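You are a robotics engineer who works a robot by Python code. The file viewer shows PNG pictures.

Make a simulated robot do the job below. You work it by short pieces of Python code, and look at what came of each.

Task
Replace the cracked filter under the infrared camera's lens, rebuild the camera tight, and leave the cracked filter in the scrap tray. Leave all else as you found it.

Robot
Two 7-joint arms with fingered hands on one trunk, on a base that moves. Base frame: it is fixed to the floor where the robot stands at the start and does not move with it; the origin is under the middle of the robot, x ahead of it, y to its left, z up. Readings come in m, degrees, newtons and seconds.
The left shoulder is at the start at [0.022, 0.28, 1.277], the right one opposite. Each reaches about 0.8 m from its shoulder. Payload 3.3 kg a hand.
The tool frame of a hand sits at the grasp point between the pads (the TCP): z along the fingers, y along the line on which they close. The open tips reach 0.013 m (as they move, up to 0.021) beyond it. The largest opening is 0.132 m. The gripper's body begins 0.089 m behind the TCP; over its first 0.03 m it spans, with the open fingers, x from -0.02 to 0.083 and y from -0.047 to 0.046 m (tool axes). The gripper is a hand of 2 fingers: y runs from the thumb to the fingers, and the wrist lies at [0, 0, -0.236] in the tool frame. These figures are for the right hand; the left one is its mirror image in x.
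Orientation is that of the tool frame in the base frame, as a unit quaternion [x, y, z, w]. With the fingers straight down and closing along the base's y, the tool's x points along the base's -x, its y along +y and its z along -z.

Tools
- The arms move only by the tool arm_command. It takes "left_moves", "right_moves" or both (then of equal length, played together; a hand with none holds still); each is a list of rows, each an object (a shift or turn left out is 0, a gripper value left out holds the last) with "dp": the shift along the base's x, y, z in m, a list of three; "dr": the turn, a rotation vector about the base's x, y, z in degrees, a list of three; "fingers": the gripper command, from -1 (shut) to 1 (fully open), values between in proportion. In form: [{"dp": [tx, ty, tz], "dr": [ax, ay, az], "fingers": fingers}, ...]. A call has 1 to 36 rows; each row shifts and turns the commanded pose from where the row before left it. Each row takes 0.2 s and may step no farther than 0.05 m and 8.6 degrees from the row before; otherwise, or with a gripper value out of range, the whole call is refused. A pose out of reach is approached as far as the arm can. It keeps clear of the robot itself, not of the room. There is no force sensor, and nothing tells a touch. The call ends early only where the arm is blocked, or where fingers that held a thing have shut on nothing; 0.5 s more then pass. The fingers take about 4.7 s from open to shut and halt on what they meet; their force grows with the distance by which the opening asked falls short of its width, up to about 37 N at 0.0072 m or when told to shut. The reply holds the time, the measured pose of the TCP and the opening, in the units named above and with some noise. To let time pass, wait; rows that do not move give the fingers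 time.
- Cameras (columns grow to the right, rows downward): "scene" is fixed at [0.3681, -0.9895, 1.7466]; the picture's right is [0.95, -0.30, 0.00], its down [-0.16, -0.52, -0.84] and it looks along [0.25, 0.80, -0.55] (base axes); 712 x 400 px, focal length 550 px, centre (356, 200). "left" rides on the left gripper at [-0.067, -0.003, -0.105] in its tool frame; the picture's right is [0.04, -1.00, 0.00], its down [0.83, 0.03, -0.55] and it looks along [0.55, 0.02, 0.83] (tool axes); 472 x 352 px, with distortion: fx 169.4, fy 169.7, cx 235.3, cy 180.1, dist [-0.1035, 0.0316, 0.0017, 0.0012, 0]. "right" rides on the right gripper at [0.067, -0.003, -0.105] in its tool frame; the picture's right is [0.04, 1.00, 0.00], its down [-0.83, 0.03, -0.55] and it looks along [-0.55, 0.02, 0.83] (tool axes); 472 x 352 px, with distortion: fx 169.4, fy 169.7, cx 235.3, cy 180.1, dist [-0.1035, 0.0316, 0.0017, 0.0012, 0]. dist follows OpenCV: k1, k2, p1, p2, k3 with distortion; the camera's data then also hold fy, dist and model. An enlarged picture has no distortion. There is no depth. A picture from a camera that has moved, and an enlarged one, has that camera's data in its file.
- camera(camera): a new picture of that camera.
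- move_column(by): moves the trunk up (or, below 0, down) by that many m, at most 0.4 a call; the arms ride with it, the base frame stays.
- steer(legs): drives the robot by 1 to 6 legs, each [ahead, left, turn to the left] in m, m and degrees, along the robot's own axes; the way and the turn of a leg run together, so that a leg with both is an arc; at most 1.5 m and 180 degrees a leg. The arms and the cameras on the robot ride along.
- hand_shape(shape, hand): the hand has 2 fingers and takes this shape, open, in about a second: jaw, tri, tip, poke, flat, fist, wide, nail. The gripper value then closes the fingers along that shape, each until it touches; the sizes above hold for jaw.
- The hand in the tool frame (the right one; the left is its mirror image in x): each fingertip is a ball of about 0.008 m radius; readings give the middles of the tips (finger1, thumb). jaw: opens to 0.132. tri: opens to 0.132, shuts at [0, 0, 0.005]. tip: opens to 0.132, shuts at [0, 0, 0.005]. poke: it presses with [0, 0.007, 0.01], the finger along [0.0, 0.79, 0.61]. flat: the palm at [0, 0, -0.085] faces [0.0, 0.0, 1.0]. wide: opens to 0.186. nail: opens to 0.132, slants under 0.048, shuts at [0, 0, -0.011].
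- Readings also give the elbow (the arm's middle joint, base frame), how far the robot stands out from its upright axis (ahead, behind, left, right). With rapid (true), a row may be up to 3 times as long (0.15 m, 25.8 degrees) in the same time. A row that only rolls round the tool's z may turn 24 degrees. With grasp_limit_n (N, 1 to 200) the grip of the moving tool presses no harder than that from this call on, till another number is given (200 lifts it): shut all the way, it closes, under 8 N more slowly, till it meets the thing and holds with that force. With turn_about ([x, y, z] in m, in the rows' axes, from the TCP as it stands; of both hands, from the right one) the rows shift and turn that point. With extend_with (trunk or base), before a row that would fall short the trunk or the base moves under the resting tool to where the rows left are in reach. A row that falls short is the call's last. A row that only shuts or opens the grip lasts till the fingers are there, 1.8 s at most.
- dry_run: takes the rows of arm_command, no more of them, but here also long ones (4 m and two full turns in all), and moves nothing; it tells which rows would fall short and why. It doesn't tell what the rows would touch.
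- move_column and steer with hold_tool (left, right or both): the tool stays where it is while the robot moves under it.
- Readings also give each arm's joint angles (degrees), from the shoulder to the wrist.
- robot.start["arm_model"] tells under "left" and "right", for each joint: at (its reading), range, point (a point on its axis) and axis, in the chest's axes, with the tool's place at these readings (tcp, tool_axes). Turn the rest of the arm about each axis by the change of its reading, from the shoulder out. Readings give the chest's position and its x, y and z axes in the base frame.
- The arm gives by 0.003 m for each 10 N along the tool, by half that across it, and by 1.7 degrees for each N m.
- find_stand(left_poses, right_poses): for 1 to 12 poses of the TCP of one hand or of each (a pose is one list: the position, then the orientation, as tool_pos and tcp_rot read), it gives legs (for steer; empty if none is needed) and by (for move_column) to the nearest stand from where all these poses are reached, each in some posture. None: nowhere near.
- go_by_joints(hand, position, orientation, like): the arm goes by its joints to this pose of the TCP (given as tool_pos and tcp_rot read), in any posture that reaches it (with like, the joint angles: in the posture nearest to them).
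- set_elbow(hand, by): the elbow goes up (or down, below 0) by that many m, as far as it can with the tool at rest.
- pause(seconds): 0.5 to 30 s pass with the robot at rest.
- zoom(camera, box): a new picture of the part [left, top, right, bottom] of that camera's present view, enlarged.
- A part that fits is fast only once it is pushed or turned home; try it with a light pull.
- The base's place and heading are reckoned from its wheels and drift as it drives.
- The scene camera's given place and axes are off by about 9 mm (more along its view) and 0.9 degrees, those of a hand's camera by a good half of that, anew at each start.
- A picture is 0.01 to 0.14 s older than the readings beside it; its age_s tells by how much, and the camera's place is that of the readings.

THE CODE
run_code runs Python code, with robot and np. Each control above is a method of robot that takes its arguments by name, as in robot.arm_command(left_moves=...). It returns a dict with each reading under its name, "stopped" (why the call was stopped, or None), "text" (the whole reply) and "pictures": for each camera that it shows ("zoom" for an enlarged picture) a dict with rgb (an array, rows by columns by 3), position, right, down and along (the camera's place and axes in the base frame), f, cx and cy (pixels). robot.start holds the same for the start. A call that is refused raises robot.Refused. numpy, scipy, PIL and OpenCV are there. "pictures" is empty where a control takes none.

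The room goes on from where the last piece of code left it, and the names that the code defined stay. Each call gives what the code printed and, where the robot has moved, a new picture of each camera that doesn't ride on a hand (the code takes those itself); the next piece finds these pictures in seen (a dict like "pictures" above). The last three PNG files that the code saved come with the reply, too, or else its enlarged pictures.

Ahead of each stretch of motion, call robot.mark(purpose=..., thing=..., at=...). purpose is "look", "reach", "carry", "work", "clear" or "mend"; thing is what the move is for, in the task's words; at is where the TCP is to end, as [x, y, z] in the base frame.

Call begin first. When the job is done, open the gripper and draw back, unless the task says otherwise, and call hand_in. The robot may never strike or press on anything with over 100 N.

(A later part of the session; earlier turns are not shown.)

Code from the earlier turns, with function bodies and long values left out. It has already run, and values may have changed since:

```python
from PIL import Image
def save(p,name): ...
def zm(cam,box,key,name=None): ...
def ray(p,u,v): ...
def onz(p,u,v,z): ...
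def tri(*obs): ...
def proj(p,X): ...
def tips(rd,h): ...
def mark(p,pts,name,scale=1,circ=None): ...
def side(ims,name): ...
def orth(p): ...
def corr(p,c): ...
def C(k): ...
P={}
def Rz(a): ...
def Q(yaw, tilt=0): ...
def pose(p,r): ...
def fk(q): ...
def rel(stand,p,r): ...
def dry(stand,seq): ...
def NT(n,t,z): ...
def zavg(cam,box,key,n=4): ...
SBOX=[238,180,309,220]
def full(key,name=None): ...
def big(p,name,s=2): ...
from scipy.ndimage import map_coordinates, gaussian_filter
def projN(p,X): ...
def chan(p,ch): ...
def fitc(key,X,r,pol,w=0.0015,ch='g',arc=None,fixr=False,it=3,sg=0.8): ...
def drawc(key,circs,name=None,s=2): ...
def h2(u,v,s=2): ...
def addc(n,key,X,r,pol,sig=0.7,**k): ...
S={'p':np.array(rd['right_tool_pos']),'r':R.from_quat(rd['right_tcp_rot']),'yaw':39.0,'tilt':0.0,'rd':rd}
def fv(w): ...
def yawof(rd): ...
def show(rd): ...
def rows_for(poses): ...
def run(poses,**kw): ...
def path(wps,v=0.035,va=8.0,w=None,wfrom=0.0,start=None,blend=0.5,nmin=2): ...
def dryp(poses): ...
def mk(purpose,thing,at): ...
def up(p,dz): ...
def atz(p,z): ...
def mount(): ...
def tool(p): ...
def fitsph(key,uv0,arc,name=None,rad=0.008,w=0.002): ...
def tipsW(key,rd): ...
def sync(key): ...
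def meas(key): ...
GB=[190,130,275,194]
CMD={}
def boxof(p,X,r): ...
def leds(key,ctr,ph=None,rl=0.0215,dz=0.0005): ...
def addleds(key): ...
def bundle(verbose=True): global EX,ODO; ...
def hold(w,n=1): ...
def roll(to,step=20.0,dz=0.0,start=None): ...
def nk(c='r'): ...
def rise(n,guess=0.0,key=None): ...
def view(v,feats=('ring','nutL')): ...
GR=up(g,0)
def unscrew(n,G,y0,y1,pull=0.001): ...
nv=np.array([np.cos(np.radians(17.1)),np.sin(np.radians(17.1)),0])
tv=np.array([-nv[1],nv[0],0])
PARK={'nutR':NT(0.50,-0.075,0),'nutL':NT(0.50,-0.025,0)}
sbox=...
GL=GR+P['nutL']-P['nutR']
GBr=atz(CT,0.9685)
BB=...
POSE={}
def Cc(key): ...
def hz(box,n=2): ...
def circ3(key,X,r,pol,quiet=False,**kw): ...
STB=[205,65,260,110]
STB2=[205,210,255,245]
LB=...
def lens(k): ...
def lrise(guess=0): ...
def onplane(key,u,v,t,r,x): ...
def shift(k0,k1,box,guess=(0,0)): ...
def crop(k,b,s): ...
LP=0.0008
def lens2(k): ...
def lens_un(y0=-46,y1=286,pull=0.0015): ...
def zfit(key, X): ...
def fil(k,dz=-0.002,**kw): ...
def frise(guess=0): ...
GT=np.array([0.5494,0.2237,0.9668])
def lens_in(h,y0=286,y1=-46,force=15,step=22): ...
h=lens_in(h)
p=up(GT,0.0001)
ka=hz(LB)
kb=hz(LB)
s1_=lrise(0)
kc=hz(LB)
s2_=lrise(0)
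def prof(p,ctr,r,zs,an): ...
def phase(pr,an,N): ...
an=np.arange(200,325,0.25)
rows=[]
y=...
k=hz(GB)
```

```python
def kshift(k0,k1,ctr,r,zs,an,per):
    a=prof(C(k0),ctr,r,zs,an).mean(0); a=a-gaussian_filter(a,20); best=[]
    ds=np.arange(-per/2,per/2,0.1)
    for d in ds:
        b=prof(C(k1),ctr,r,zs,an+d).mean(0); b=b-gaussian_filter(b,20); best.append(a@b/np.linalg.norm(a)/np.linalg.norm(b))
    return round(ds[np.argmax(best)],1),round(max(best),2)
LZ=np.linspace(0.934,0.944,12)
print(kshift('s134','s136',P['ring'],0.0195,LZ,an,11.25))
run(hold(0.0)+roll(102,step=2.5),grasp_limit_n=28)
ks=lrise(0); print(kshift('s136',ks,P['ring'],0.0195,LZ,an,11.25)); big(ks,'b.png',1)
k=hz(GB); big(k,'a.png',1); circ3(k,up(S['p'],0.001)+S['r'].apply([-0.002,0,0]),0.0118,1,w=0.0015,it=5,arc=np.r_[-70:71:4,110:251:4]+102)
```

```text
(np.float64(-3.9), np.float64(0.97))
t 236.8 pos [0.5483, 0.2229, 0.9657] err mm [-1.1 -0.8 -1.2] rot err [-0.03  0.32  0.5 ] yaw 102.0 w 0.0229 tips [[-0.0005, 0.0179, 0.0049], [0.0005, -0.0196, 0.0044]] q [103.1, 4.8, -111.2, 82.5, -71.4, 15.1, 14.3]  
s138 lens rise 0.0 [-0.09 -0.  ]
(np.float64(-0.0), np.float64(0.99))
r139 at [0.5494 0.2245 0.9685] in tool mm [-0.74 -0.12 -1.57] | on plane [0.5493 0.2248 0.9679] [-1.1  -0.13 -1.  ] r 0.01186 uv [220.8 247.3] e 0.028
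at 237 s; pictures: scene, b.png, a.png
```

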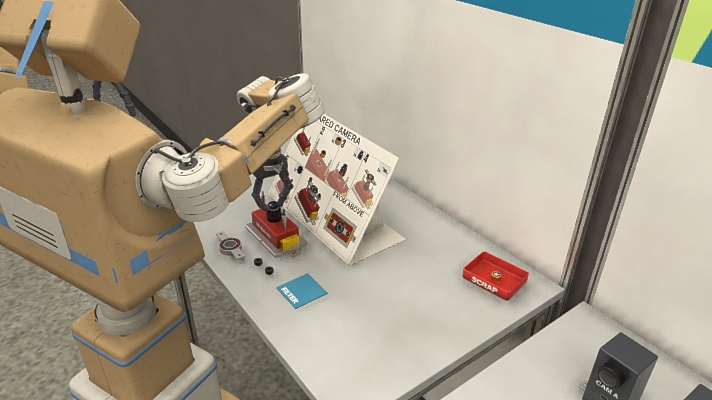

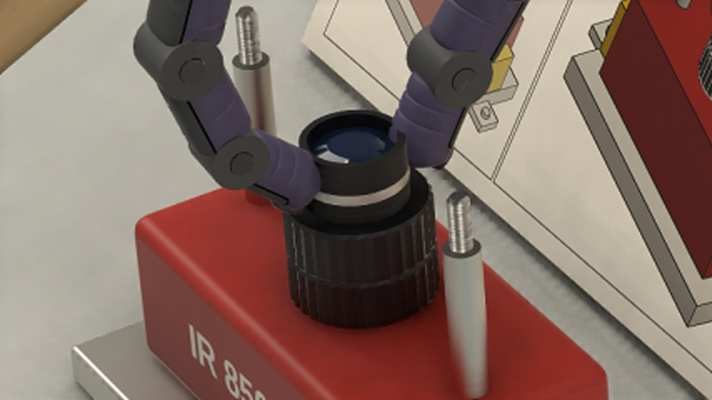

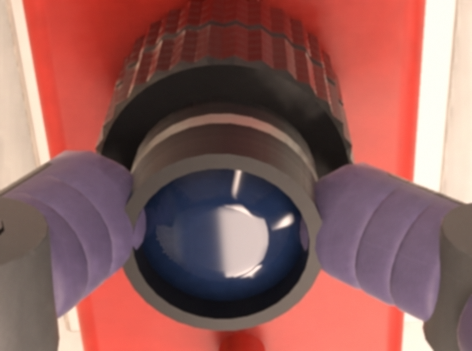

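```python
mk('clear','lens of the camera',up(S['p'],0.03))
run(hold(0.045))
g=up(PARK['bridge'],0.0012)
pp=path([(up(S['p'],0.03),104),(atz(g,0.99),107),(up(g,0.03),107),(g,107)],v=[0.016,0.03,0.03,0.012],w=0.073,blend=0.7)
if dryp(pp):
    mk('reach','LED ring bridge of the camera',g); run(pp)
    k=hz(BB); X=circ3(k,S['p'],0.027,1,w=0.002,it=5); big(k,'a.png',1); ks=lrise(0); big(ks,'b.png',1); print(kshift('s138',ks,P['ring'],0.0195,LZ,an,11.25))
    def holes(zoff=None):
        k0=hz(BB); Xr=circ3(k0,S['p'],0.027,1,w=0.002,it=5); k1=hz(STB); k2=hz(STB2); z=Xr[2]-0.0002; M=S['r']
        A=fitc(Cc(k1),atz(Xr+M.apply([0.056,0,0]),z),0.0036,1,w=0.0015,it=4); B=fitc(Cc(k2),atz(Xr-M.apply([0.056,0,0]),z),0.0036,1,w=0.0018,it=4)
        a=M.inv().apply(A[0]-S['p'])*1000;b=M.inv().apply(B[0]-S['p'])*1000
        print(k1,k2,'holes in tool',a.round(2),round(A[1],5),A[2].round(1),b.round(2),round(B[1],5),B[2].round(1),'angle',np.degrees(np.arctan2(*(a-b)[1::-1])).round(2))
        side([drawc(Cc(k1),[A[:2]],None,1),drawc(Cc(k2),[B[:2]],None,1)],'c.png'); return k1,k2,A[0],B[0]
    holes()
```

```text
t 237.9 pos [0.5474, 0.2247, 0.9663] err mm [-2.   1.  -0.6] rot err [-0.05  0.48  0.09] yaw 102.0 w 0.0456 tips [[0.0001, 0.0297, 0.0048], [-0.0001, -0.0326, 0.0049]] q [103.1, 4.9, -111.1, 82.4, -71.5, 15.1, 14.6]  
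t 241.1 pos [0.4233, 0.2102, 0.8763] err mm [-2.   0.9 -0.6] rot err [-0.09  0.07 -0.01] yaw 107.0 w 0.0722 tips [[0.0002, 0.044, 0.0049], [-0.0004, -0.0452, 0.0057]] q [92.3, -6.4, -114.8, 94.3, -64.9, -0.2, 32.2]  
r140 at [0.4254 0.2087 0.876 ] in tool mm [0.63 0.09 0.94] | on plane [0.4255 0.2081 0.8769] [1.19 0.11 0.  ] r 0.02676 uv [232.5 220. ] e 0.029
s141 lens rise -0.01 [-0.01  0.04]
(np.float64(0.1), np.float64(0.99))
r142 at [0.4254 0.2087 0.876 ] in tool mm [0.63 0.09 0.94] | on plane [0.4255 0.2081 0.8769] [1.19 0.11 0.  ] r 0.02676 uv [232.5 220. ] e 0.028
r143 r144 holes in tool [56.45  0.38  1.14] 0.00366 [242.6 178. ] [-55.42  -0.18   1.14] 0.00381 [220.3 137.5] angle 0.29
at 241 s; pictures: scene, a.png, b.png, c.png
```

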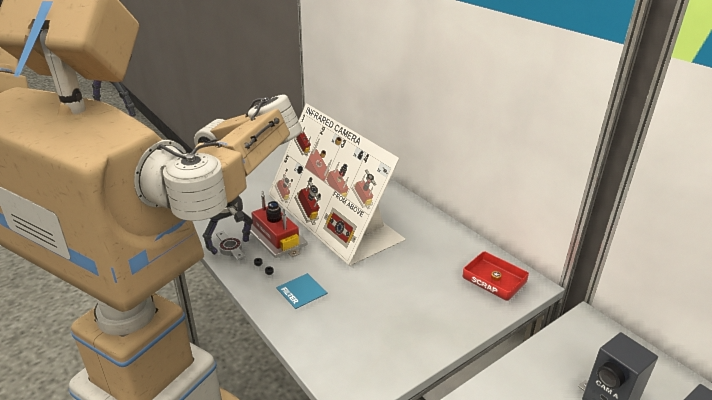

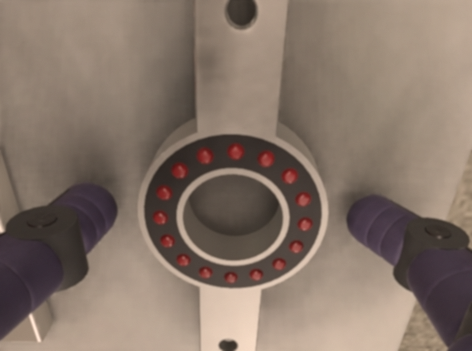

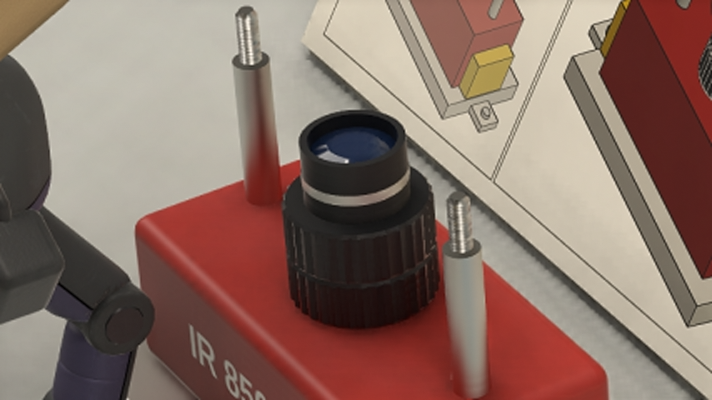

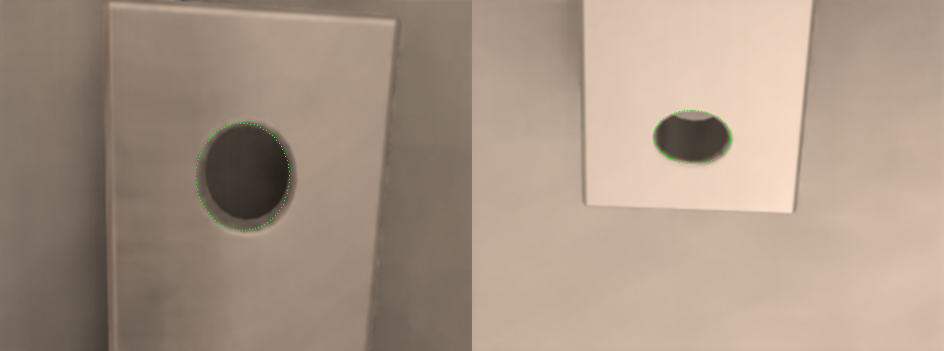

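```python
g=S['p']+S['r'].apply([0.0004,0,0.002])
run([(g,107,0,0.066),(g,107,0,0.0)],grasp_limit_n=20)
H=up(GBr,0.018)+[0.0006,-0.0002,0]
pp=path([(up(g,0.015),107),(atz(g,1.0)+0.005*nv,107),(up(H,0.022),107),(H,107)],v=[0.01,0.028,0.025,0.008],blend=0.7)
if dryp(pp):
    mk('carry','LED ring bridge of the camera',GBr); run(pp)
    k1,k2,A,B=holes()
    def brise(guess):
        k=nk('s'); zavg('scene',SBOX,k,3); big(k,'b.png',2); out=[]
        for n,X,r in(('ring',P['ring'],0.027),('near',atz(P['nutR'],0.968),0.0037),('far',atz(P['nutL'],0.968),0.0037)):
            Y,r,uv,e=fitc(k,up(X,guess),r,1,w=0.003 if n=='ring' else 0.002,it=5)
            d=proj(C(k),up(X,0.01))-proj(C(k),X); dd=uv-proj(C(k),X); s=dd@d/(d@d); lat=(dd-s*d)[0]/3.9
            print(k,n,'rise',round(s*10,2),'lateral mm',round(lat,2),'r',round(r,5))
            if n=='ring': guess=s*0.01
        return k
    brise(0.018)
```

```text
t 242.6 pos [0.4233, 0.2106, 0.8741] err mm [-2.1  1.7 -0.8] rot err [-0.09  0.07 -0.01] yaw 107 w 0.0516 tips [[0.001, 0.0328, 0.0049], [-0.0005, -0.0338, 0.0045]] q [92.0, -6.6, -115.0, 94.1, -64.7, -0.5, 32.2]  
t 246.2 pos [0.5472, 0.2244, 0.9854] err mm [-2.   0.5 -1.1] rot err [-0.09  0.07 -0.01] yaw 107.0 w 0.0511 tips [[0.001, 0.0328, 0.0049], [-0.0005, -0.0338, 0.0045]] q [108.7, 4.0, -115.1, 84.6, -67.8, 20.0, 12.5]  
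r145 at [0.5497 0.2234 0.9882] in tool mm [ 0.61 -0.31 -1.75] | on plane [0.5494 0.2244 0.9865] [-0.46 -0.35  0.  ] r 0.02745 uv [230.9 224.6] e 0.059
r146 r147 holes in tool [56.83  1.79 -1.55] 0.00325 [260.6 176.2] [-55.45  -2.07  -1.55] 0.00382 [199.7 158.4] angle 1.97
s148 ring rise 19.2 lateral mm -0.3 r 0.02718
s148 near rise 18.35 lateral mm -2.29 r 0.00356
s148 far rise 19.54 lateral mm 1.34 r 0.00358
at 246 s; pictures: scene, c.png, b.png
```

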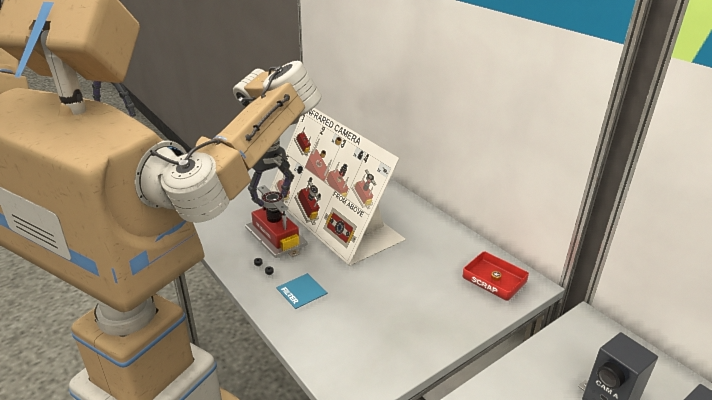

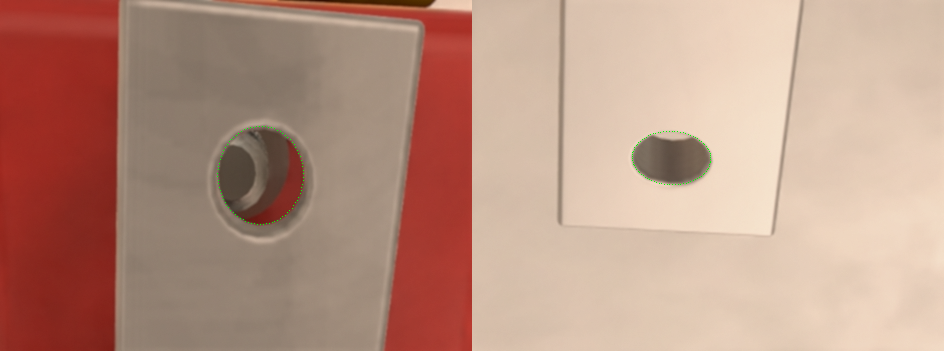

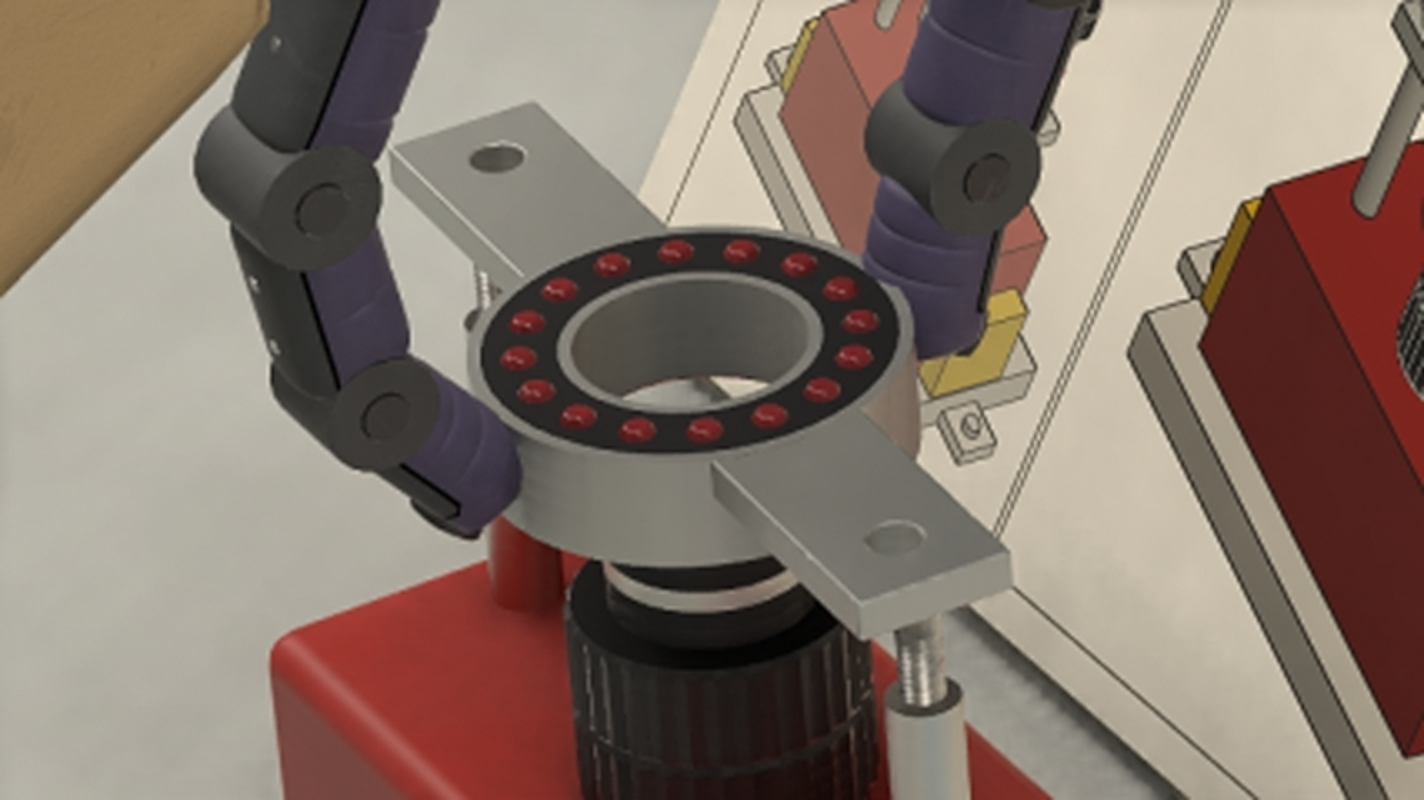

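```python
g=up(S['p'],-0.003)+0.0004*nv
run(path([(g,109.0)],v=0.003))
k1,k2,A,B=holes(); brise(0.016)
```

```text
t 247.3 pos [0.5487, 0.2247, 0.9817] err mm [-0.9  0.7 -1.8] rot err [-0.19  0.13 -0.2 ] yaw 109.0 w 0.0511 tips [[0.001, 0.0328, 0.0049], [-0.0005, -0.0338, 0.0045]] q [108.4, 3.9, -115.7, 84.3, -67.4, 20.0, 10.6]  
r149 at [0.5501 0.2235 0.9853] in tool mm [ 0.65 -0.31 -1.82] | on plane [0.5497 0.2245 0.9835] [-0.46 -0.35  0.  ] r 0.02747 uv [230.9 224.6] e 0.059
r150 r151 holes in tool [55.74  0.73 -1.62] 0.0026 [246.2 191.9] [-55.55  -2.1   -1.62] 0.00381 [199.4 159.6] angle 1.46
s152 ring rise 15.04 lateral mm 0.6 r 0.0271
s152 near rise 14.72 lateral mm 0.27 r 0.00349
s152 far rise 14.88 lateral mm 0.71 r 0.0035
at 247 s; pictures: scene, c.png, b.png
```

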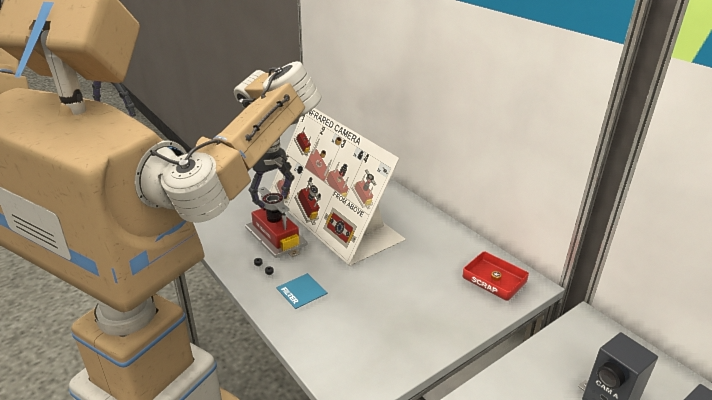

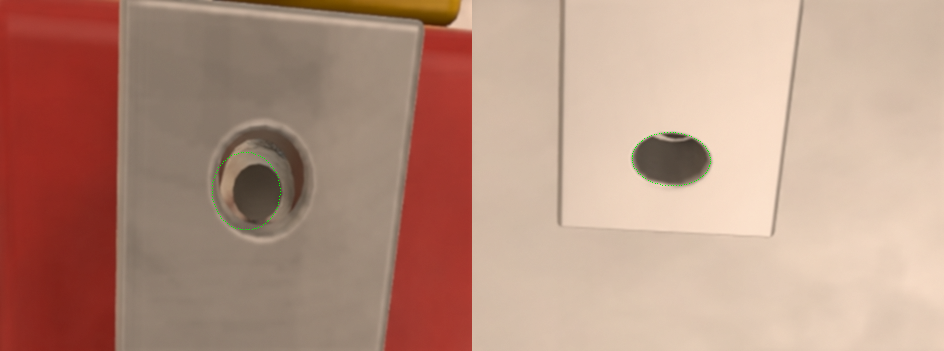

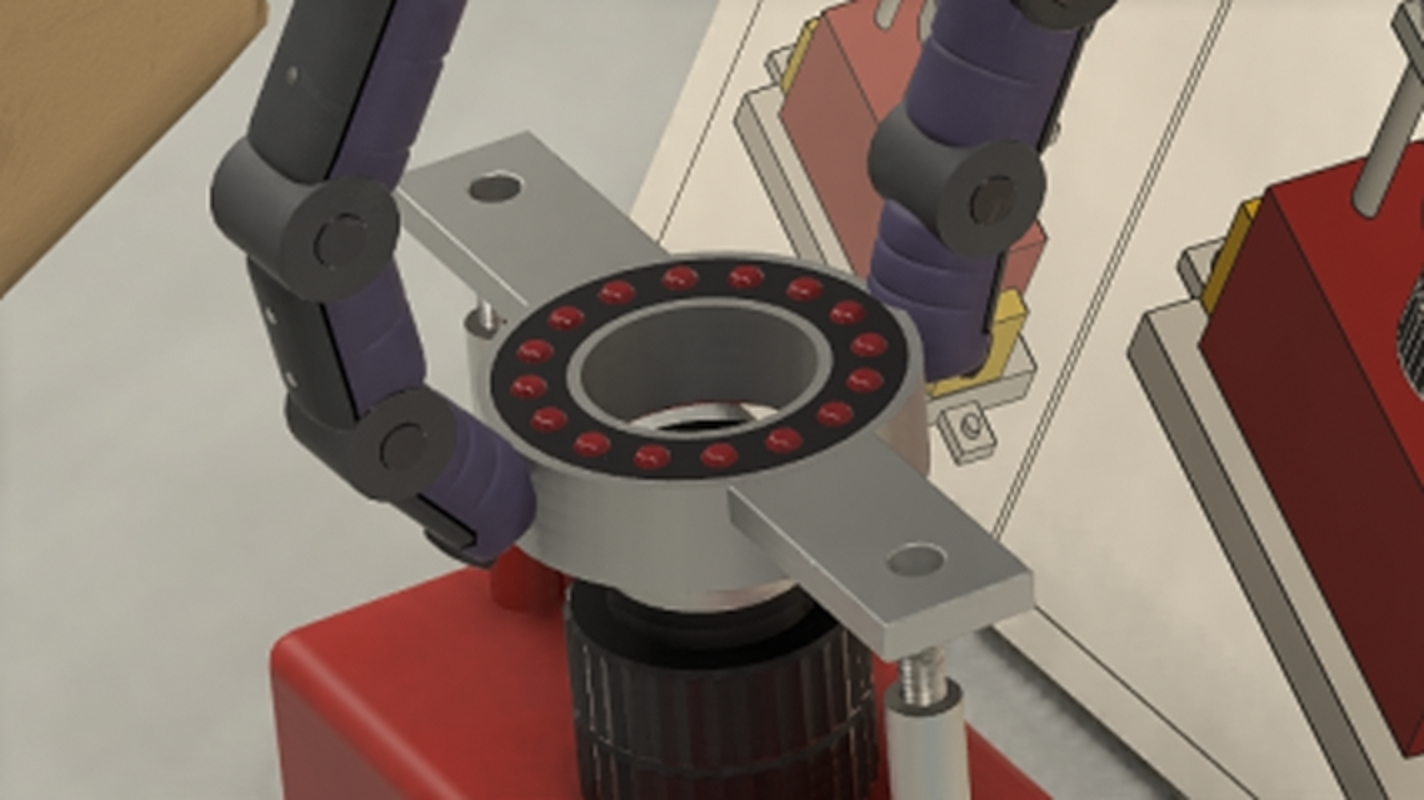

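```python
g=up(S['p'],-0.001)+0.0006*tv
run([(g,109.1,0,None),(up(g,-0.002),109.1,0,None),(up(g,-0.004),109.1,0,None)])
k1,k2,A,B=holes(); brise(0.011)
```

```text
t 248.2 pos [0.5482, 0.2241, 0.9794] err mm [-1.2 -0.5  0.9] rot err [-0.19  0.13 -0.3 ] yaw 109.1 w 0.0511 tips [[0.001, 0.0328, 0.0049], [-0.0005, -0.0338, 0.0045]] q [107.9, 3.7, -115.8, 84.1, -67.2, 19.7, 10.6]  
r153 at [0.5499 0.2241 0.9803] in tool mm [ 0.62 -0.31 -1.75] | on plane [0.5496 0.2251 0.9785] [-0.46 -0.35  0.  ] r 0.02745 uv [230.9 224.6] e 0.058
r154 r155 holes in tool [56.44  1.98 -1.55] 0.00336 [263.  182.1] [-55.49  -2.08  -1.55] 0.0038 [199.6 158.7] angle 2.08
s156 ring rise 11.77 lateral mm -0.02 r 0.0271
s156 near rise 11.64 lateral mm -0.41 r 0.00349
s156 far rise 11.5 lateral mm 0.2 r 0.0035
at 248 s; pictures: scene, c.png, b.png
```

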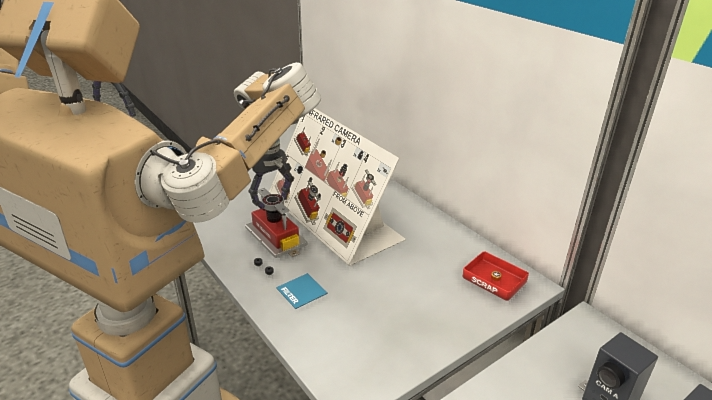

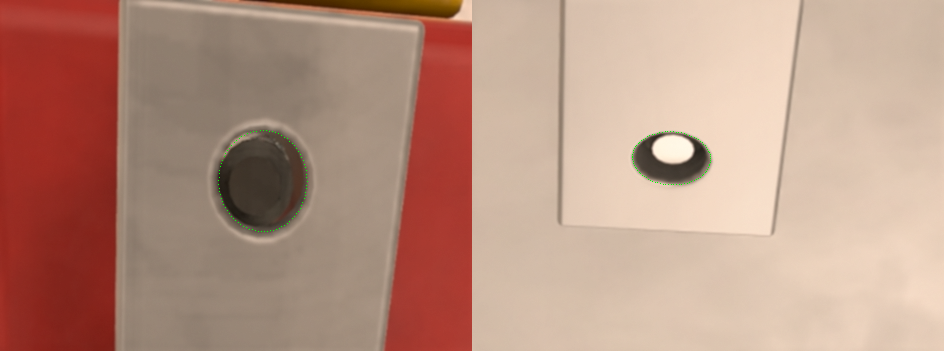

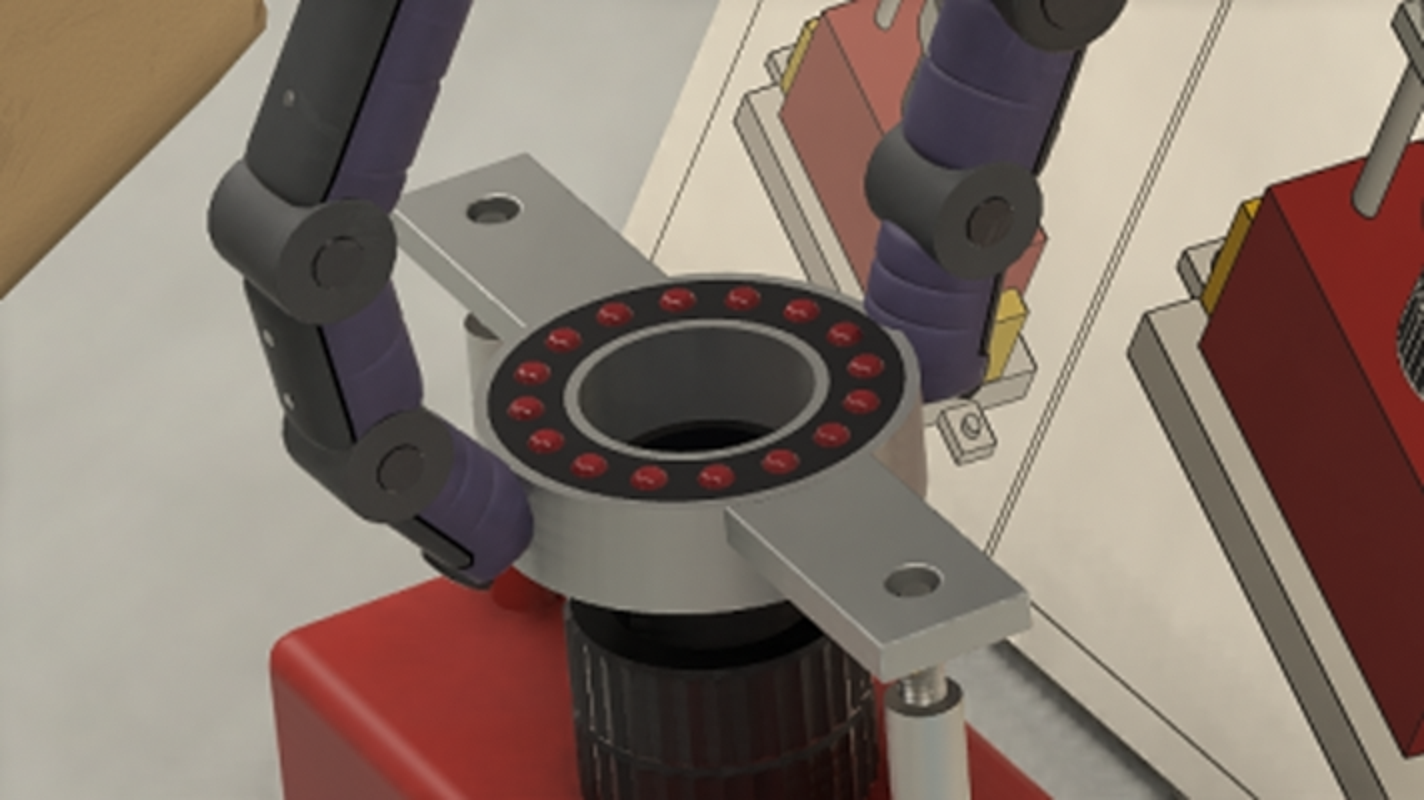

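```python
g=up(S['p'],-0.012)
mk('carry','LED ring bridge of the camera',g)
run(path([(g,109.3)],v=0.003))
k1,k2,A,B=holes(); ks=brise(0.0); big(ks,'b.png',1)
```

```text
t 249.6 pos [0.5487, 0.2249, 0.9663] err mm [-0.7  0.3 -0.2] rot err [ 0.19 -0.13 -0.02] yaw 109.3 w 0.0511 tips [[0.001, 0.0328, 0.0049], [-0.0005, -0.0338, 0.0045]] q [106.4, 3.8, -116.4, 84.3, -66.1, 17.8, 10.4]  
r157 at [0.5499 0.2241 0.9683] in tool mm [ 0.57 -0.33 -1.78] | on plane [0.5496 0.2252 0.9665] [-0.52 -0.37  0.  ] r 0.02746 uv [230.8 224.7] e 0.059
r158 r159 holes in tool [56.35  1.83 -1.58] 0.00354 [260.9 183.5] [-55.49  -2.18  -1.58] 0.00385 [198.6 158.9] angle 2.05
s160 ring rise -0.27 lateral mm 0.36 r 0.02714
s160 near rise -0.29 lateral mm 1.16 r 0.0028
s160 far rise -0.46 lateral mm 0.02 r 0.00369
at 250 s; pictures: scene, c.png, b.png
```

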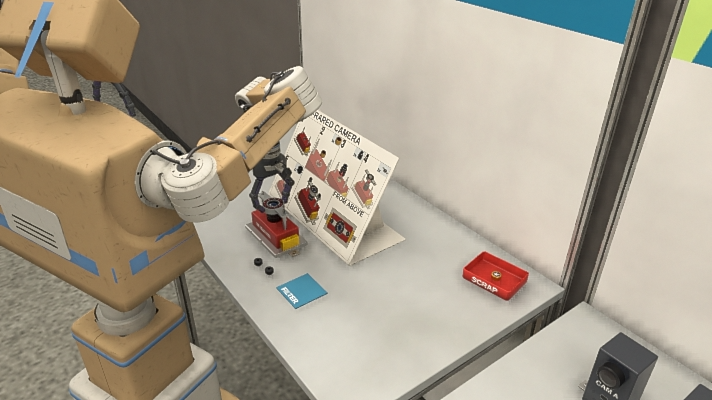

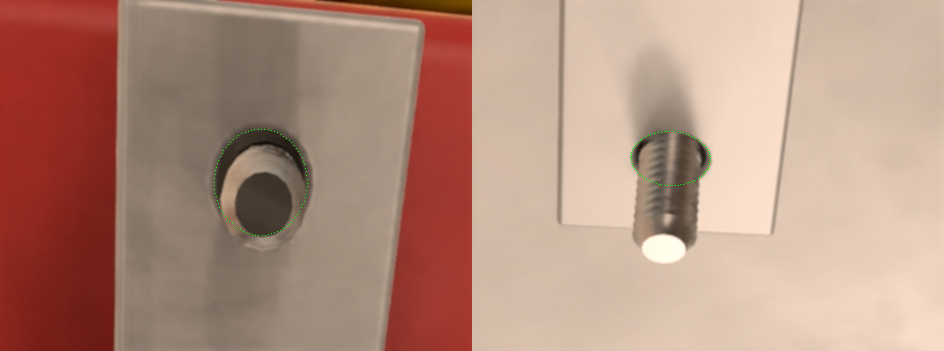

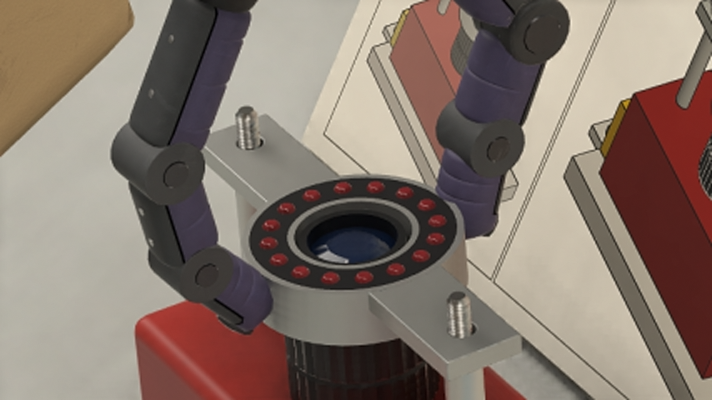

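```python
def yawk(k): return np.degrees(np.arctan2(*(-POSE[k][1].as_matrix()[1::-1,0])))
def nut(k,r=0.0108,dz=0.0):
    y=yawk(k); p=Cc(k); t,rr=POSE[k]
    Xh,rh,uv,_=fitc(p,up(t,dz),0.0032,1,w=0.0022,it=5,arc=np.r_[-115:116:4]+y)
    X1,r1,_,_=fitc(p,Xh,r,1,w=0.001,it=1,arc=np.r_[-60:61:1]+y,sg=1.5,fixr=True)
    # radius about the hole's centre along the far rim
    ro=r+(X1-Xh)@Rz(y).apply([1,0,0]); X2=p['position']+(Xh-p['position'])*r/ro
    print(k,'hole uv',uv.round(1),'rh',round(rh,5),'ro',round(ro,5),'on plane',(rr.inv().apply(Xh-t)*1000).round(2),'by size',(rr.inv().apply(X2-t)*1000).round(2)); return Xh
POSE['r8']=(CMD['v3'][0],Q(-40)); nut('r8',dz=0.0006); POSE['r45']=(GL,Q(-50)); nut('r45'); POSE['r43']=(PARK['nutR'],Q(107)); nut('r43'); POSE['r39']=(GR,Q(286)); nut('r39')
mk('clear','LED ring bridge of the camera',up(S['p'],0.03))
run(hold(0.072))
g=up(PARK['nutL'],0.0005)+[0.0003,0,0]
pp=path([(up(S['p'],0.03),109),(NT(0.52,0.0,0.995),107),(up(g,0.03),107),(g,107)],v=[0.016,0.028,0.03,0.012],w=0.036,wfrom=0.3,blend=0.7)
if dryp(pp):
    mk('reach','far thumb nut of the camera',g); run(pp)
    k=hz(GB); X=nut(k); drawc(Cc(k),[(X,0.0032),(X,0.0108)],'a.png',1); ks=nk('s'); zavg('scene',sbox(g),ks,2); big(ks,'b.png',1)
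```

```text
r8 hole uv [223.9 241.5] rh 0.00316 ro 0.00976 on plane [-0.41  0.26 -0.6 ] by size [-7.27  0.09 10.55]
r45 hole uv [222.8 237.5] rh 0.00324 ro 0.00982 on plane [-0.14  0.09  0.  ] by size [-6.56 -0.09 10.54]
r43 hole uv [223.7 235.4] rh 0.00325 ro 0.00995 on plane [0.19 0.21 0.  ] by size [-5.32  0.06  9.08]
r39 hole uv [221.6 233.3] rh 0.00324 ro 0.00981 on plane [ 0.51 -0.1   0.  ] by size [-5.96 -0.3  10.73]
t 250.7 pos [0.5483, 0.2247, 0.9661] err mm [-1.1  0.1 -0.4] rot err [ 0.19 -0.13 -0.02] yaw 109.3 w 0.072 tips [[-0.0001, 0.0432, 0.005], [-0.0004, -0.0448, 0.0049]] q [106.4, 3.8, -116.4, 84.3, -66.1, 17.8, 10.4]  
t 254.4 pos [0.4812, 0.1194, 0.878] err mm [-0.5  0.6  0. ] rot err [-0.07 -0.09  0.25] yaw 107.0 w 0.036 tips [[0.0001, 0.0261, 0.005], [0.0001, -0.0257, 0.0043]] q [95.3, 12.7, -119.3, 114.7, -62.2, -7.4, 30.7]  
r161 hole uv [236.8 231.4] rh 0.0032 ro 0.00983 on plane [0.9  1.94 0.  ] by size [-5.36  1.95 10.45]
at 254 s; pictures: scene, a.png, b.png
```

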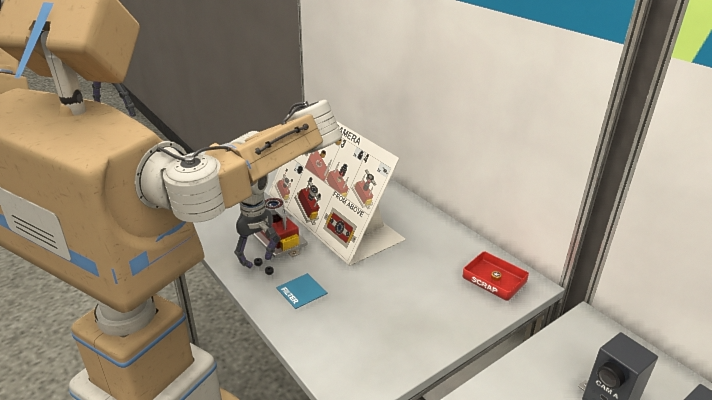

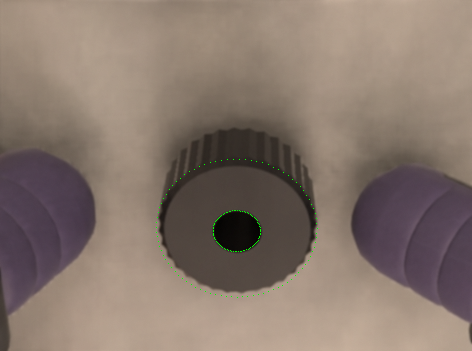

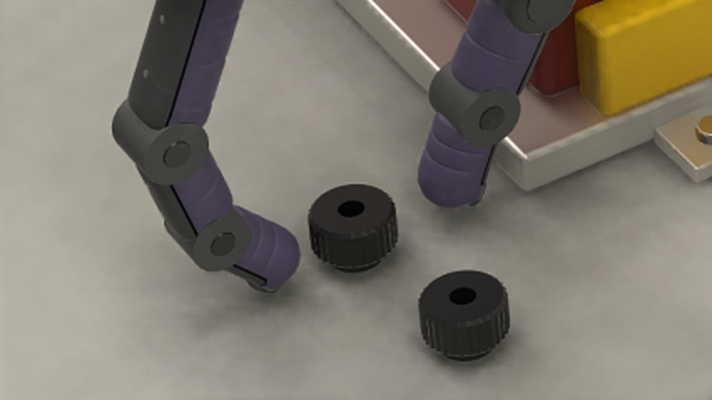

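```python
def nut(k,dz=0.0):
    y=yawk(k); p=Cc(k); t,rr=POSE[k]
    Xh,rh,uv,_=fitc(p,up(t,dz),0.0032,1,w=0.0022,it=5,arc=np.r_[-115:116:4]+y); X2=p['position']+(Xh-p['position'])*0.00324/rh
    print(k,'hole uv',uv.round(1),'rh',round(rh,5),'on plane',(rr.inv().apply(Xh-t)*1000).round(2),'by size',(rr.inv().apply(X2-t)*1000).round(2)); return Xh
g=S['p']+S['r'].apply([0.0002,0.0015,0.0007])
run([(g,107,0,0.030),(g,107,0,0.0)],grasp_limit_n=15)
k=hz(GB); nut(k)
H=up(GL,0.016)+[0.0008,0,0]
pp=path([(up(g,0.015),107),(NT(0.505,0.0,0.995),190),(up(H,0.025),278),(H,282)],v=[0.01,0.03,0.028,0.008],va=17,blend=0.7)
def nrise(n,guess):
    k=nk('s'); zavg('scene',SBOX,k,3); big(k,'b.png',2)
    _,_,uv0,_=fitc('sref',P[n],.0032,1,w=0.001); Y,r,uv,e=fitc(k,up(P[n],guess),.0032,1,w=0.0028,it=6)
    d=(proj(C(k),up(P[n],0.01))-proj(C(k),P[n]))/10; d[0]=-0.22 if n=='nutR' else -0.25; dd=uv-uv0; s=dd[1]/d[1]; print(k,n,'rise',round(s,2),'lateral mm',round((dd-s*d)[0]/3.9,2),'r',round(r,5)); return k
if dryp(pp):
    mk('carry','far thumb nut of the camera',GL); run(pp,rapid=True)
    k=hz(GB); X=nut(k); drawc(Cc(k),[(X,0.0032),(up(X,-0.021),0.002),(up(X,-0.031),0.003)],'a.png',2); nrise('nutL',0.016)
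```

```text
t 255.9 pos [0.4787, 0.119, 0.8768] err mm [-1.6  0.8 -0.5] rot err [-0.07 -0.09  0.25] yaw 107 w 0.0168 tips [[0.0002, 0.0149, 0.0048], [0.0005, -0.0173, 0.005]] q [95.0, 12.5, -119.3, 114.9, -62.2, -7.8, 31.3]  
r163 hole uv [220.3 239. ] rh 0.00327 on plane [-0.4  -0.24  0.  ] by size [ 0.28 -0.22 -1.11]
t 259.7 pos [0.5307, 0.2785, 1.0002] err mm [-2.2  0.8 -0.9] rot err [-0.02  0.16  0.02] yaw 282.0 w 0.0169 tips [[0.0002, 0.0149, 0.0048], [-0.0001, -0.0162, 0.0032]] q [118.2, -12.3, -135.4, 74.0, -45.1, 38.8, -151.7]  
r164 hole uv [221.  239.4] rh 0.00328 on plane [-0.46 -0.15  0.  ] by size [ 0.36 -0.12 -1.34]
s165 nutL rise 16.69 lateral mm -1.02 r 0.00328
at 260 s; pictures: scene, a.png, b.png
```

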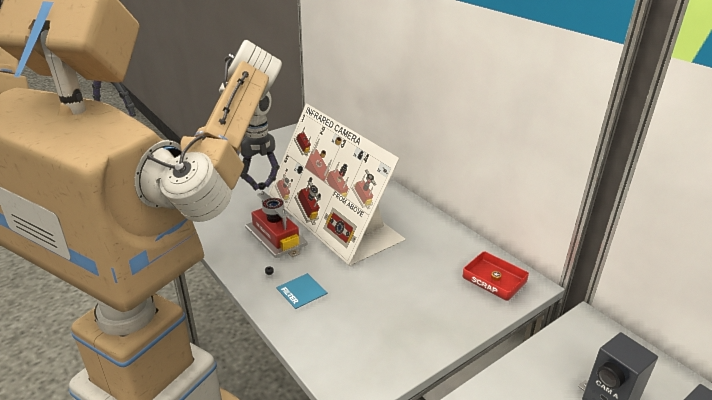

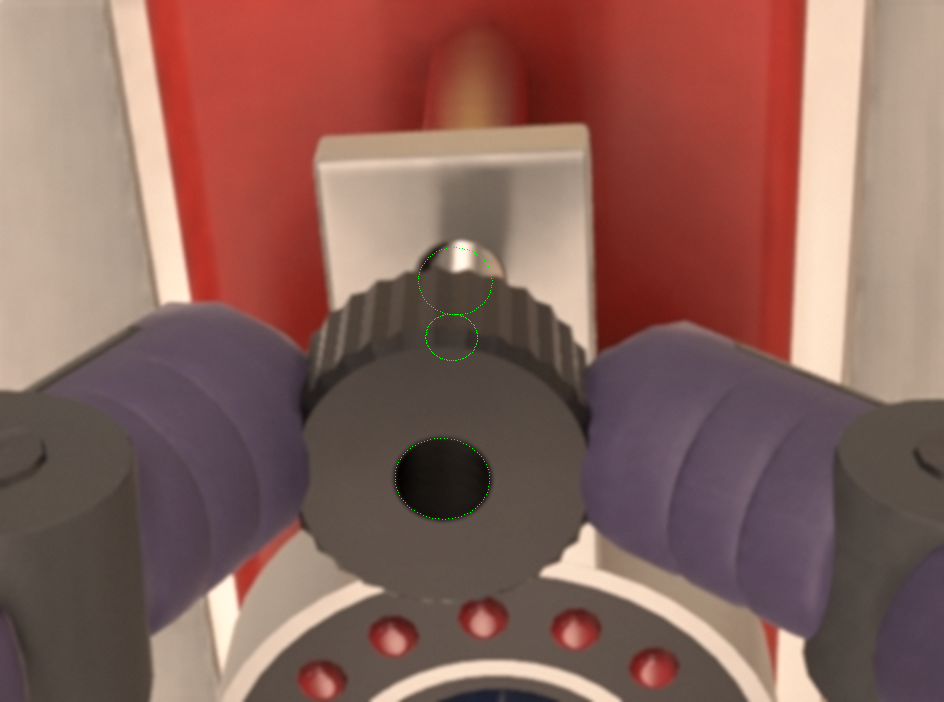

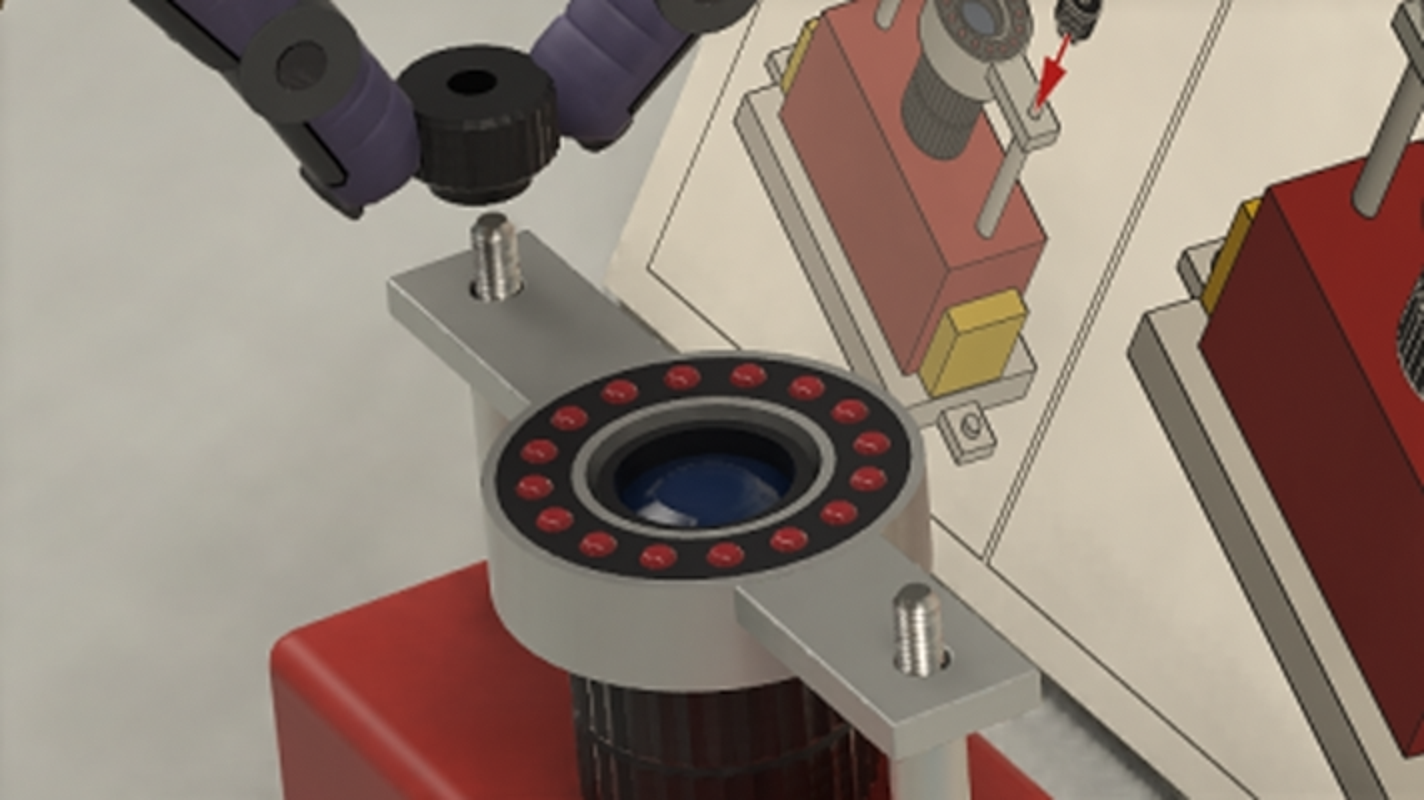

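```python
g=S['p']+S['r'].apply([0.0001,0.0008,0.006])
run(path([(g,282)],v=0.003))
k=hz(GB); X=nut(k); big(k,'a.png',1); nrise('nutL',0.0107)
```

```text
t 260.7 pos [0.5322, 0.2797, 0.9937] err mm [-1.4  1.8 -1.4] rot err [-0.   -0.    0.02] yaw 282.0 w 0.0169 tips [[0.0002, 0.0149, 0.0048], [-0.0001, -0.0162, 0.0032]] q [117.4, -12.5, -135.8, 73.6, -44.7, 38.3, -151.8]  
r166 hole uv [221.  239.4] rh 0.00328 on plane [-0.45 -0.15  0.  ] by size [ 0.28 -0.13 -1.2 ]
s167 nutL rise 11.09 lateral mm -0.21 r 0.00325
at 261 s; pictures: scene, a.png, b.png
```

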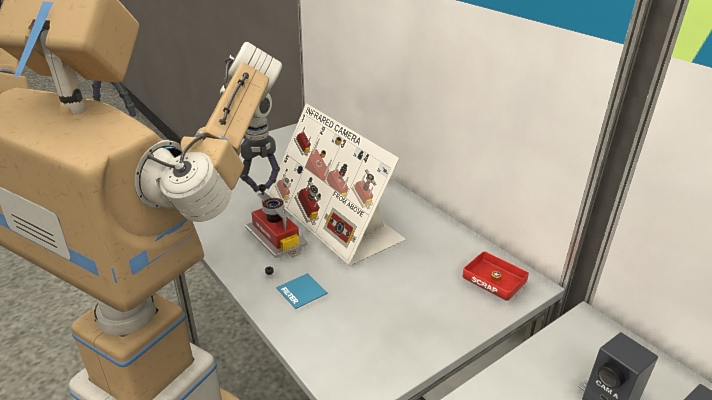

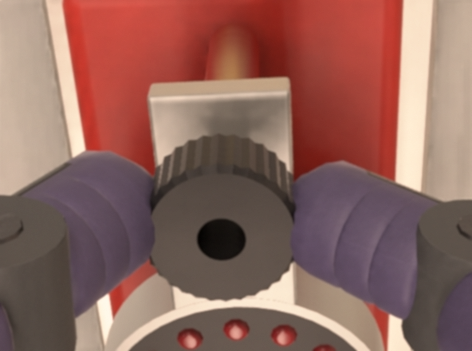

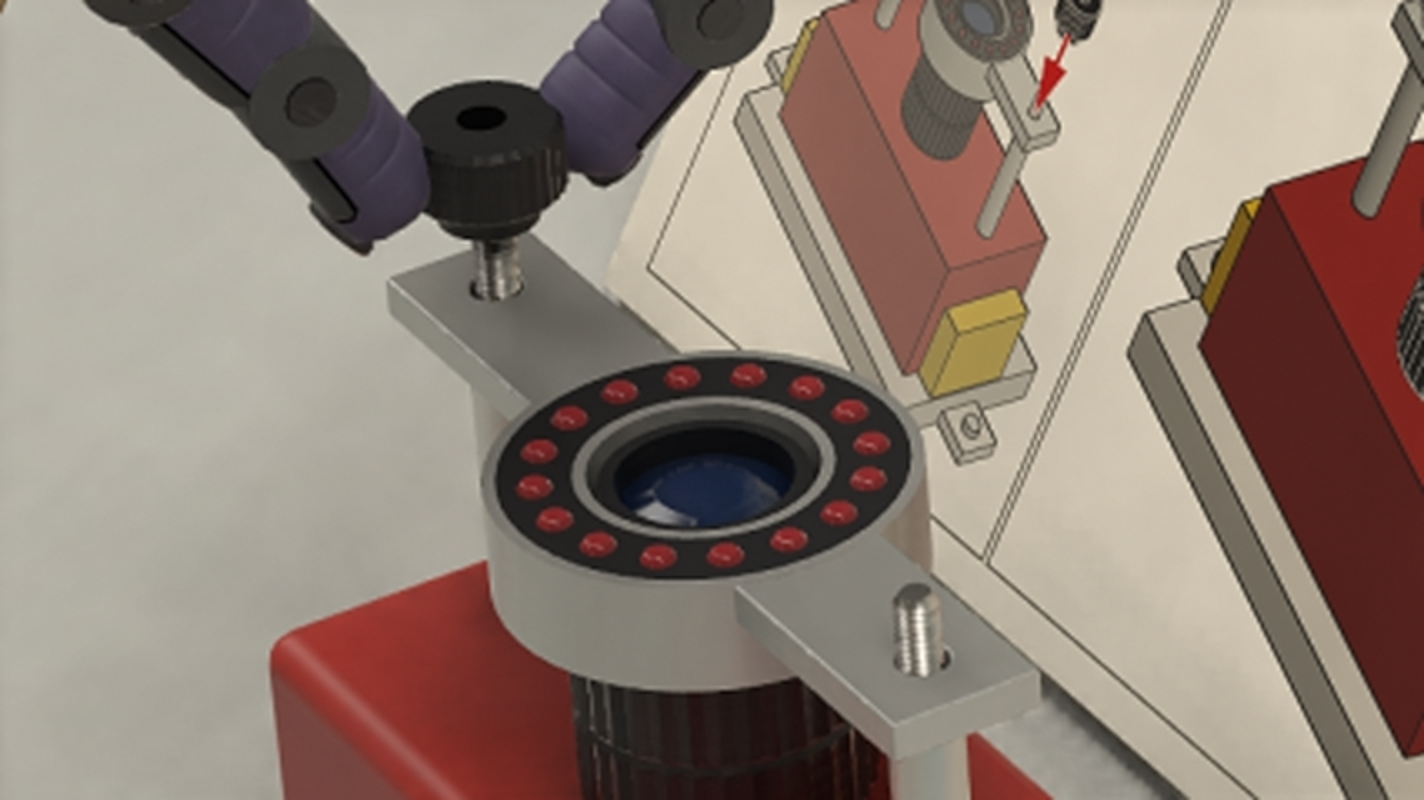

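```python
g=up(S['p'],-0.0078)
mk('work','far thumb nut of the camera',g)
run(path([(g,282)],v=0.0025))
k=hz(GB); X=nut(k); big(k,'a.png',1); ks=nrise('nutL',0.0045); big(ks,'b.png',1)
```

```text
t 262.1 pos [0.5316, 0.2793, 0.9851] err mm [-2.   1.4 -2.2] rot err [-0.02  0.16  0.02] yaw 282.0 w 0.0175 tips [[0.0002, 0.0149, 0.0048], [0.0, -0.0173, 0.0043]] q [116.2, -12.7, -136.3, 73.0, -44.3, 37.8, -151.9]  
r168 hole uv [216.1 242.9] rh 0.00331 on plane [-1.05 -0.8   0.  ] by size [ 0.36 -0.75 -2.28]
s169 nutL rise 4.0 lateral mm -0.01 r 0.00329
at 262 s; pictures: scene, a.png, b.png
```

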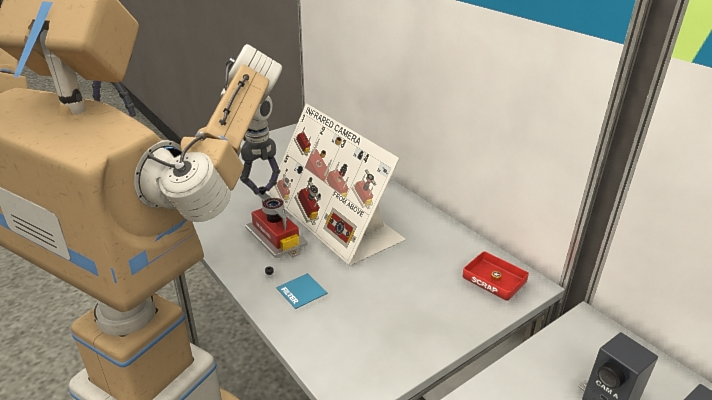

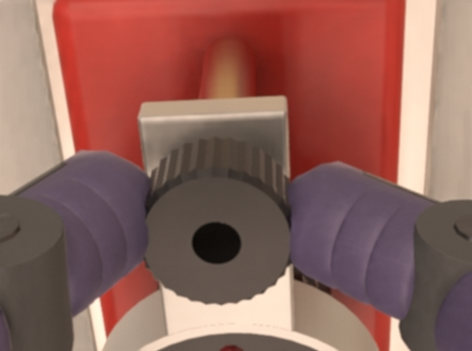

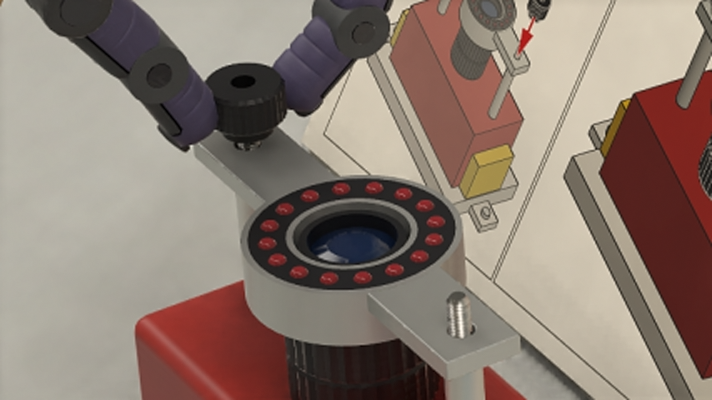

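```python
GL2=GL+[0.0005,0,0]
g=atz(GL2,S['p'][2]-0.0004)
mk('work','far thumb nut of the camera',g)
pp=[(g,276,0,None)]+roll(-52,step=20.5,start=(g,276))
if dryp(pp):
    run(pp); k=hz(GB); X=nut(k); big(k,'a.png',1); ks=nrise('nutL',0.0035); big(ks,'b.png',1)
```

```text
t 266.4 pos [0.5308, 0.2784, 0.9847] err mm [-1.8  0.7 -2.2] rot err [-0.1  -0.21 -0.21] yaw -52.0 w 0.0175 tips [[0.0002, 0.0149, 0.0048], [0.0001, -0.0155, 0.0043]] q [103.2, -8.2, -110.3, 62.3, -76.0, 20.9, 162.1]  
r170 hole uv [221.1 240.3] rh 0.00332 on plane [-0.6  -0.13  0.  ] by size [ 0.97 -0.08 -2.56]
s171 nutL rise 3.08 lateral mm 0.01 r 0.00328
at 266 s; pictures: scene, a.png, b.png
```

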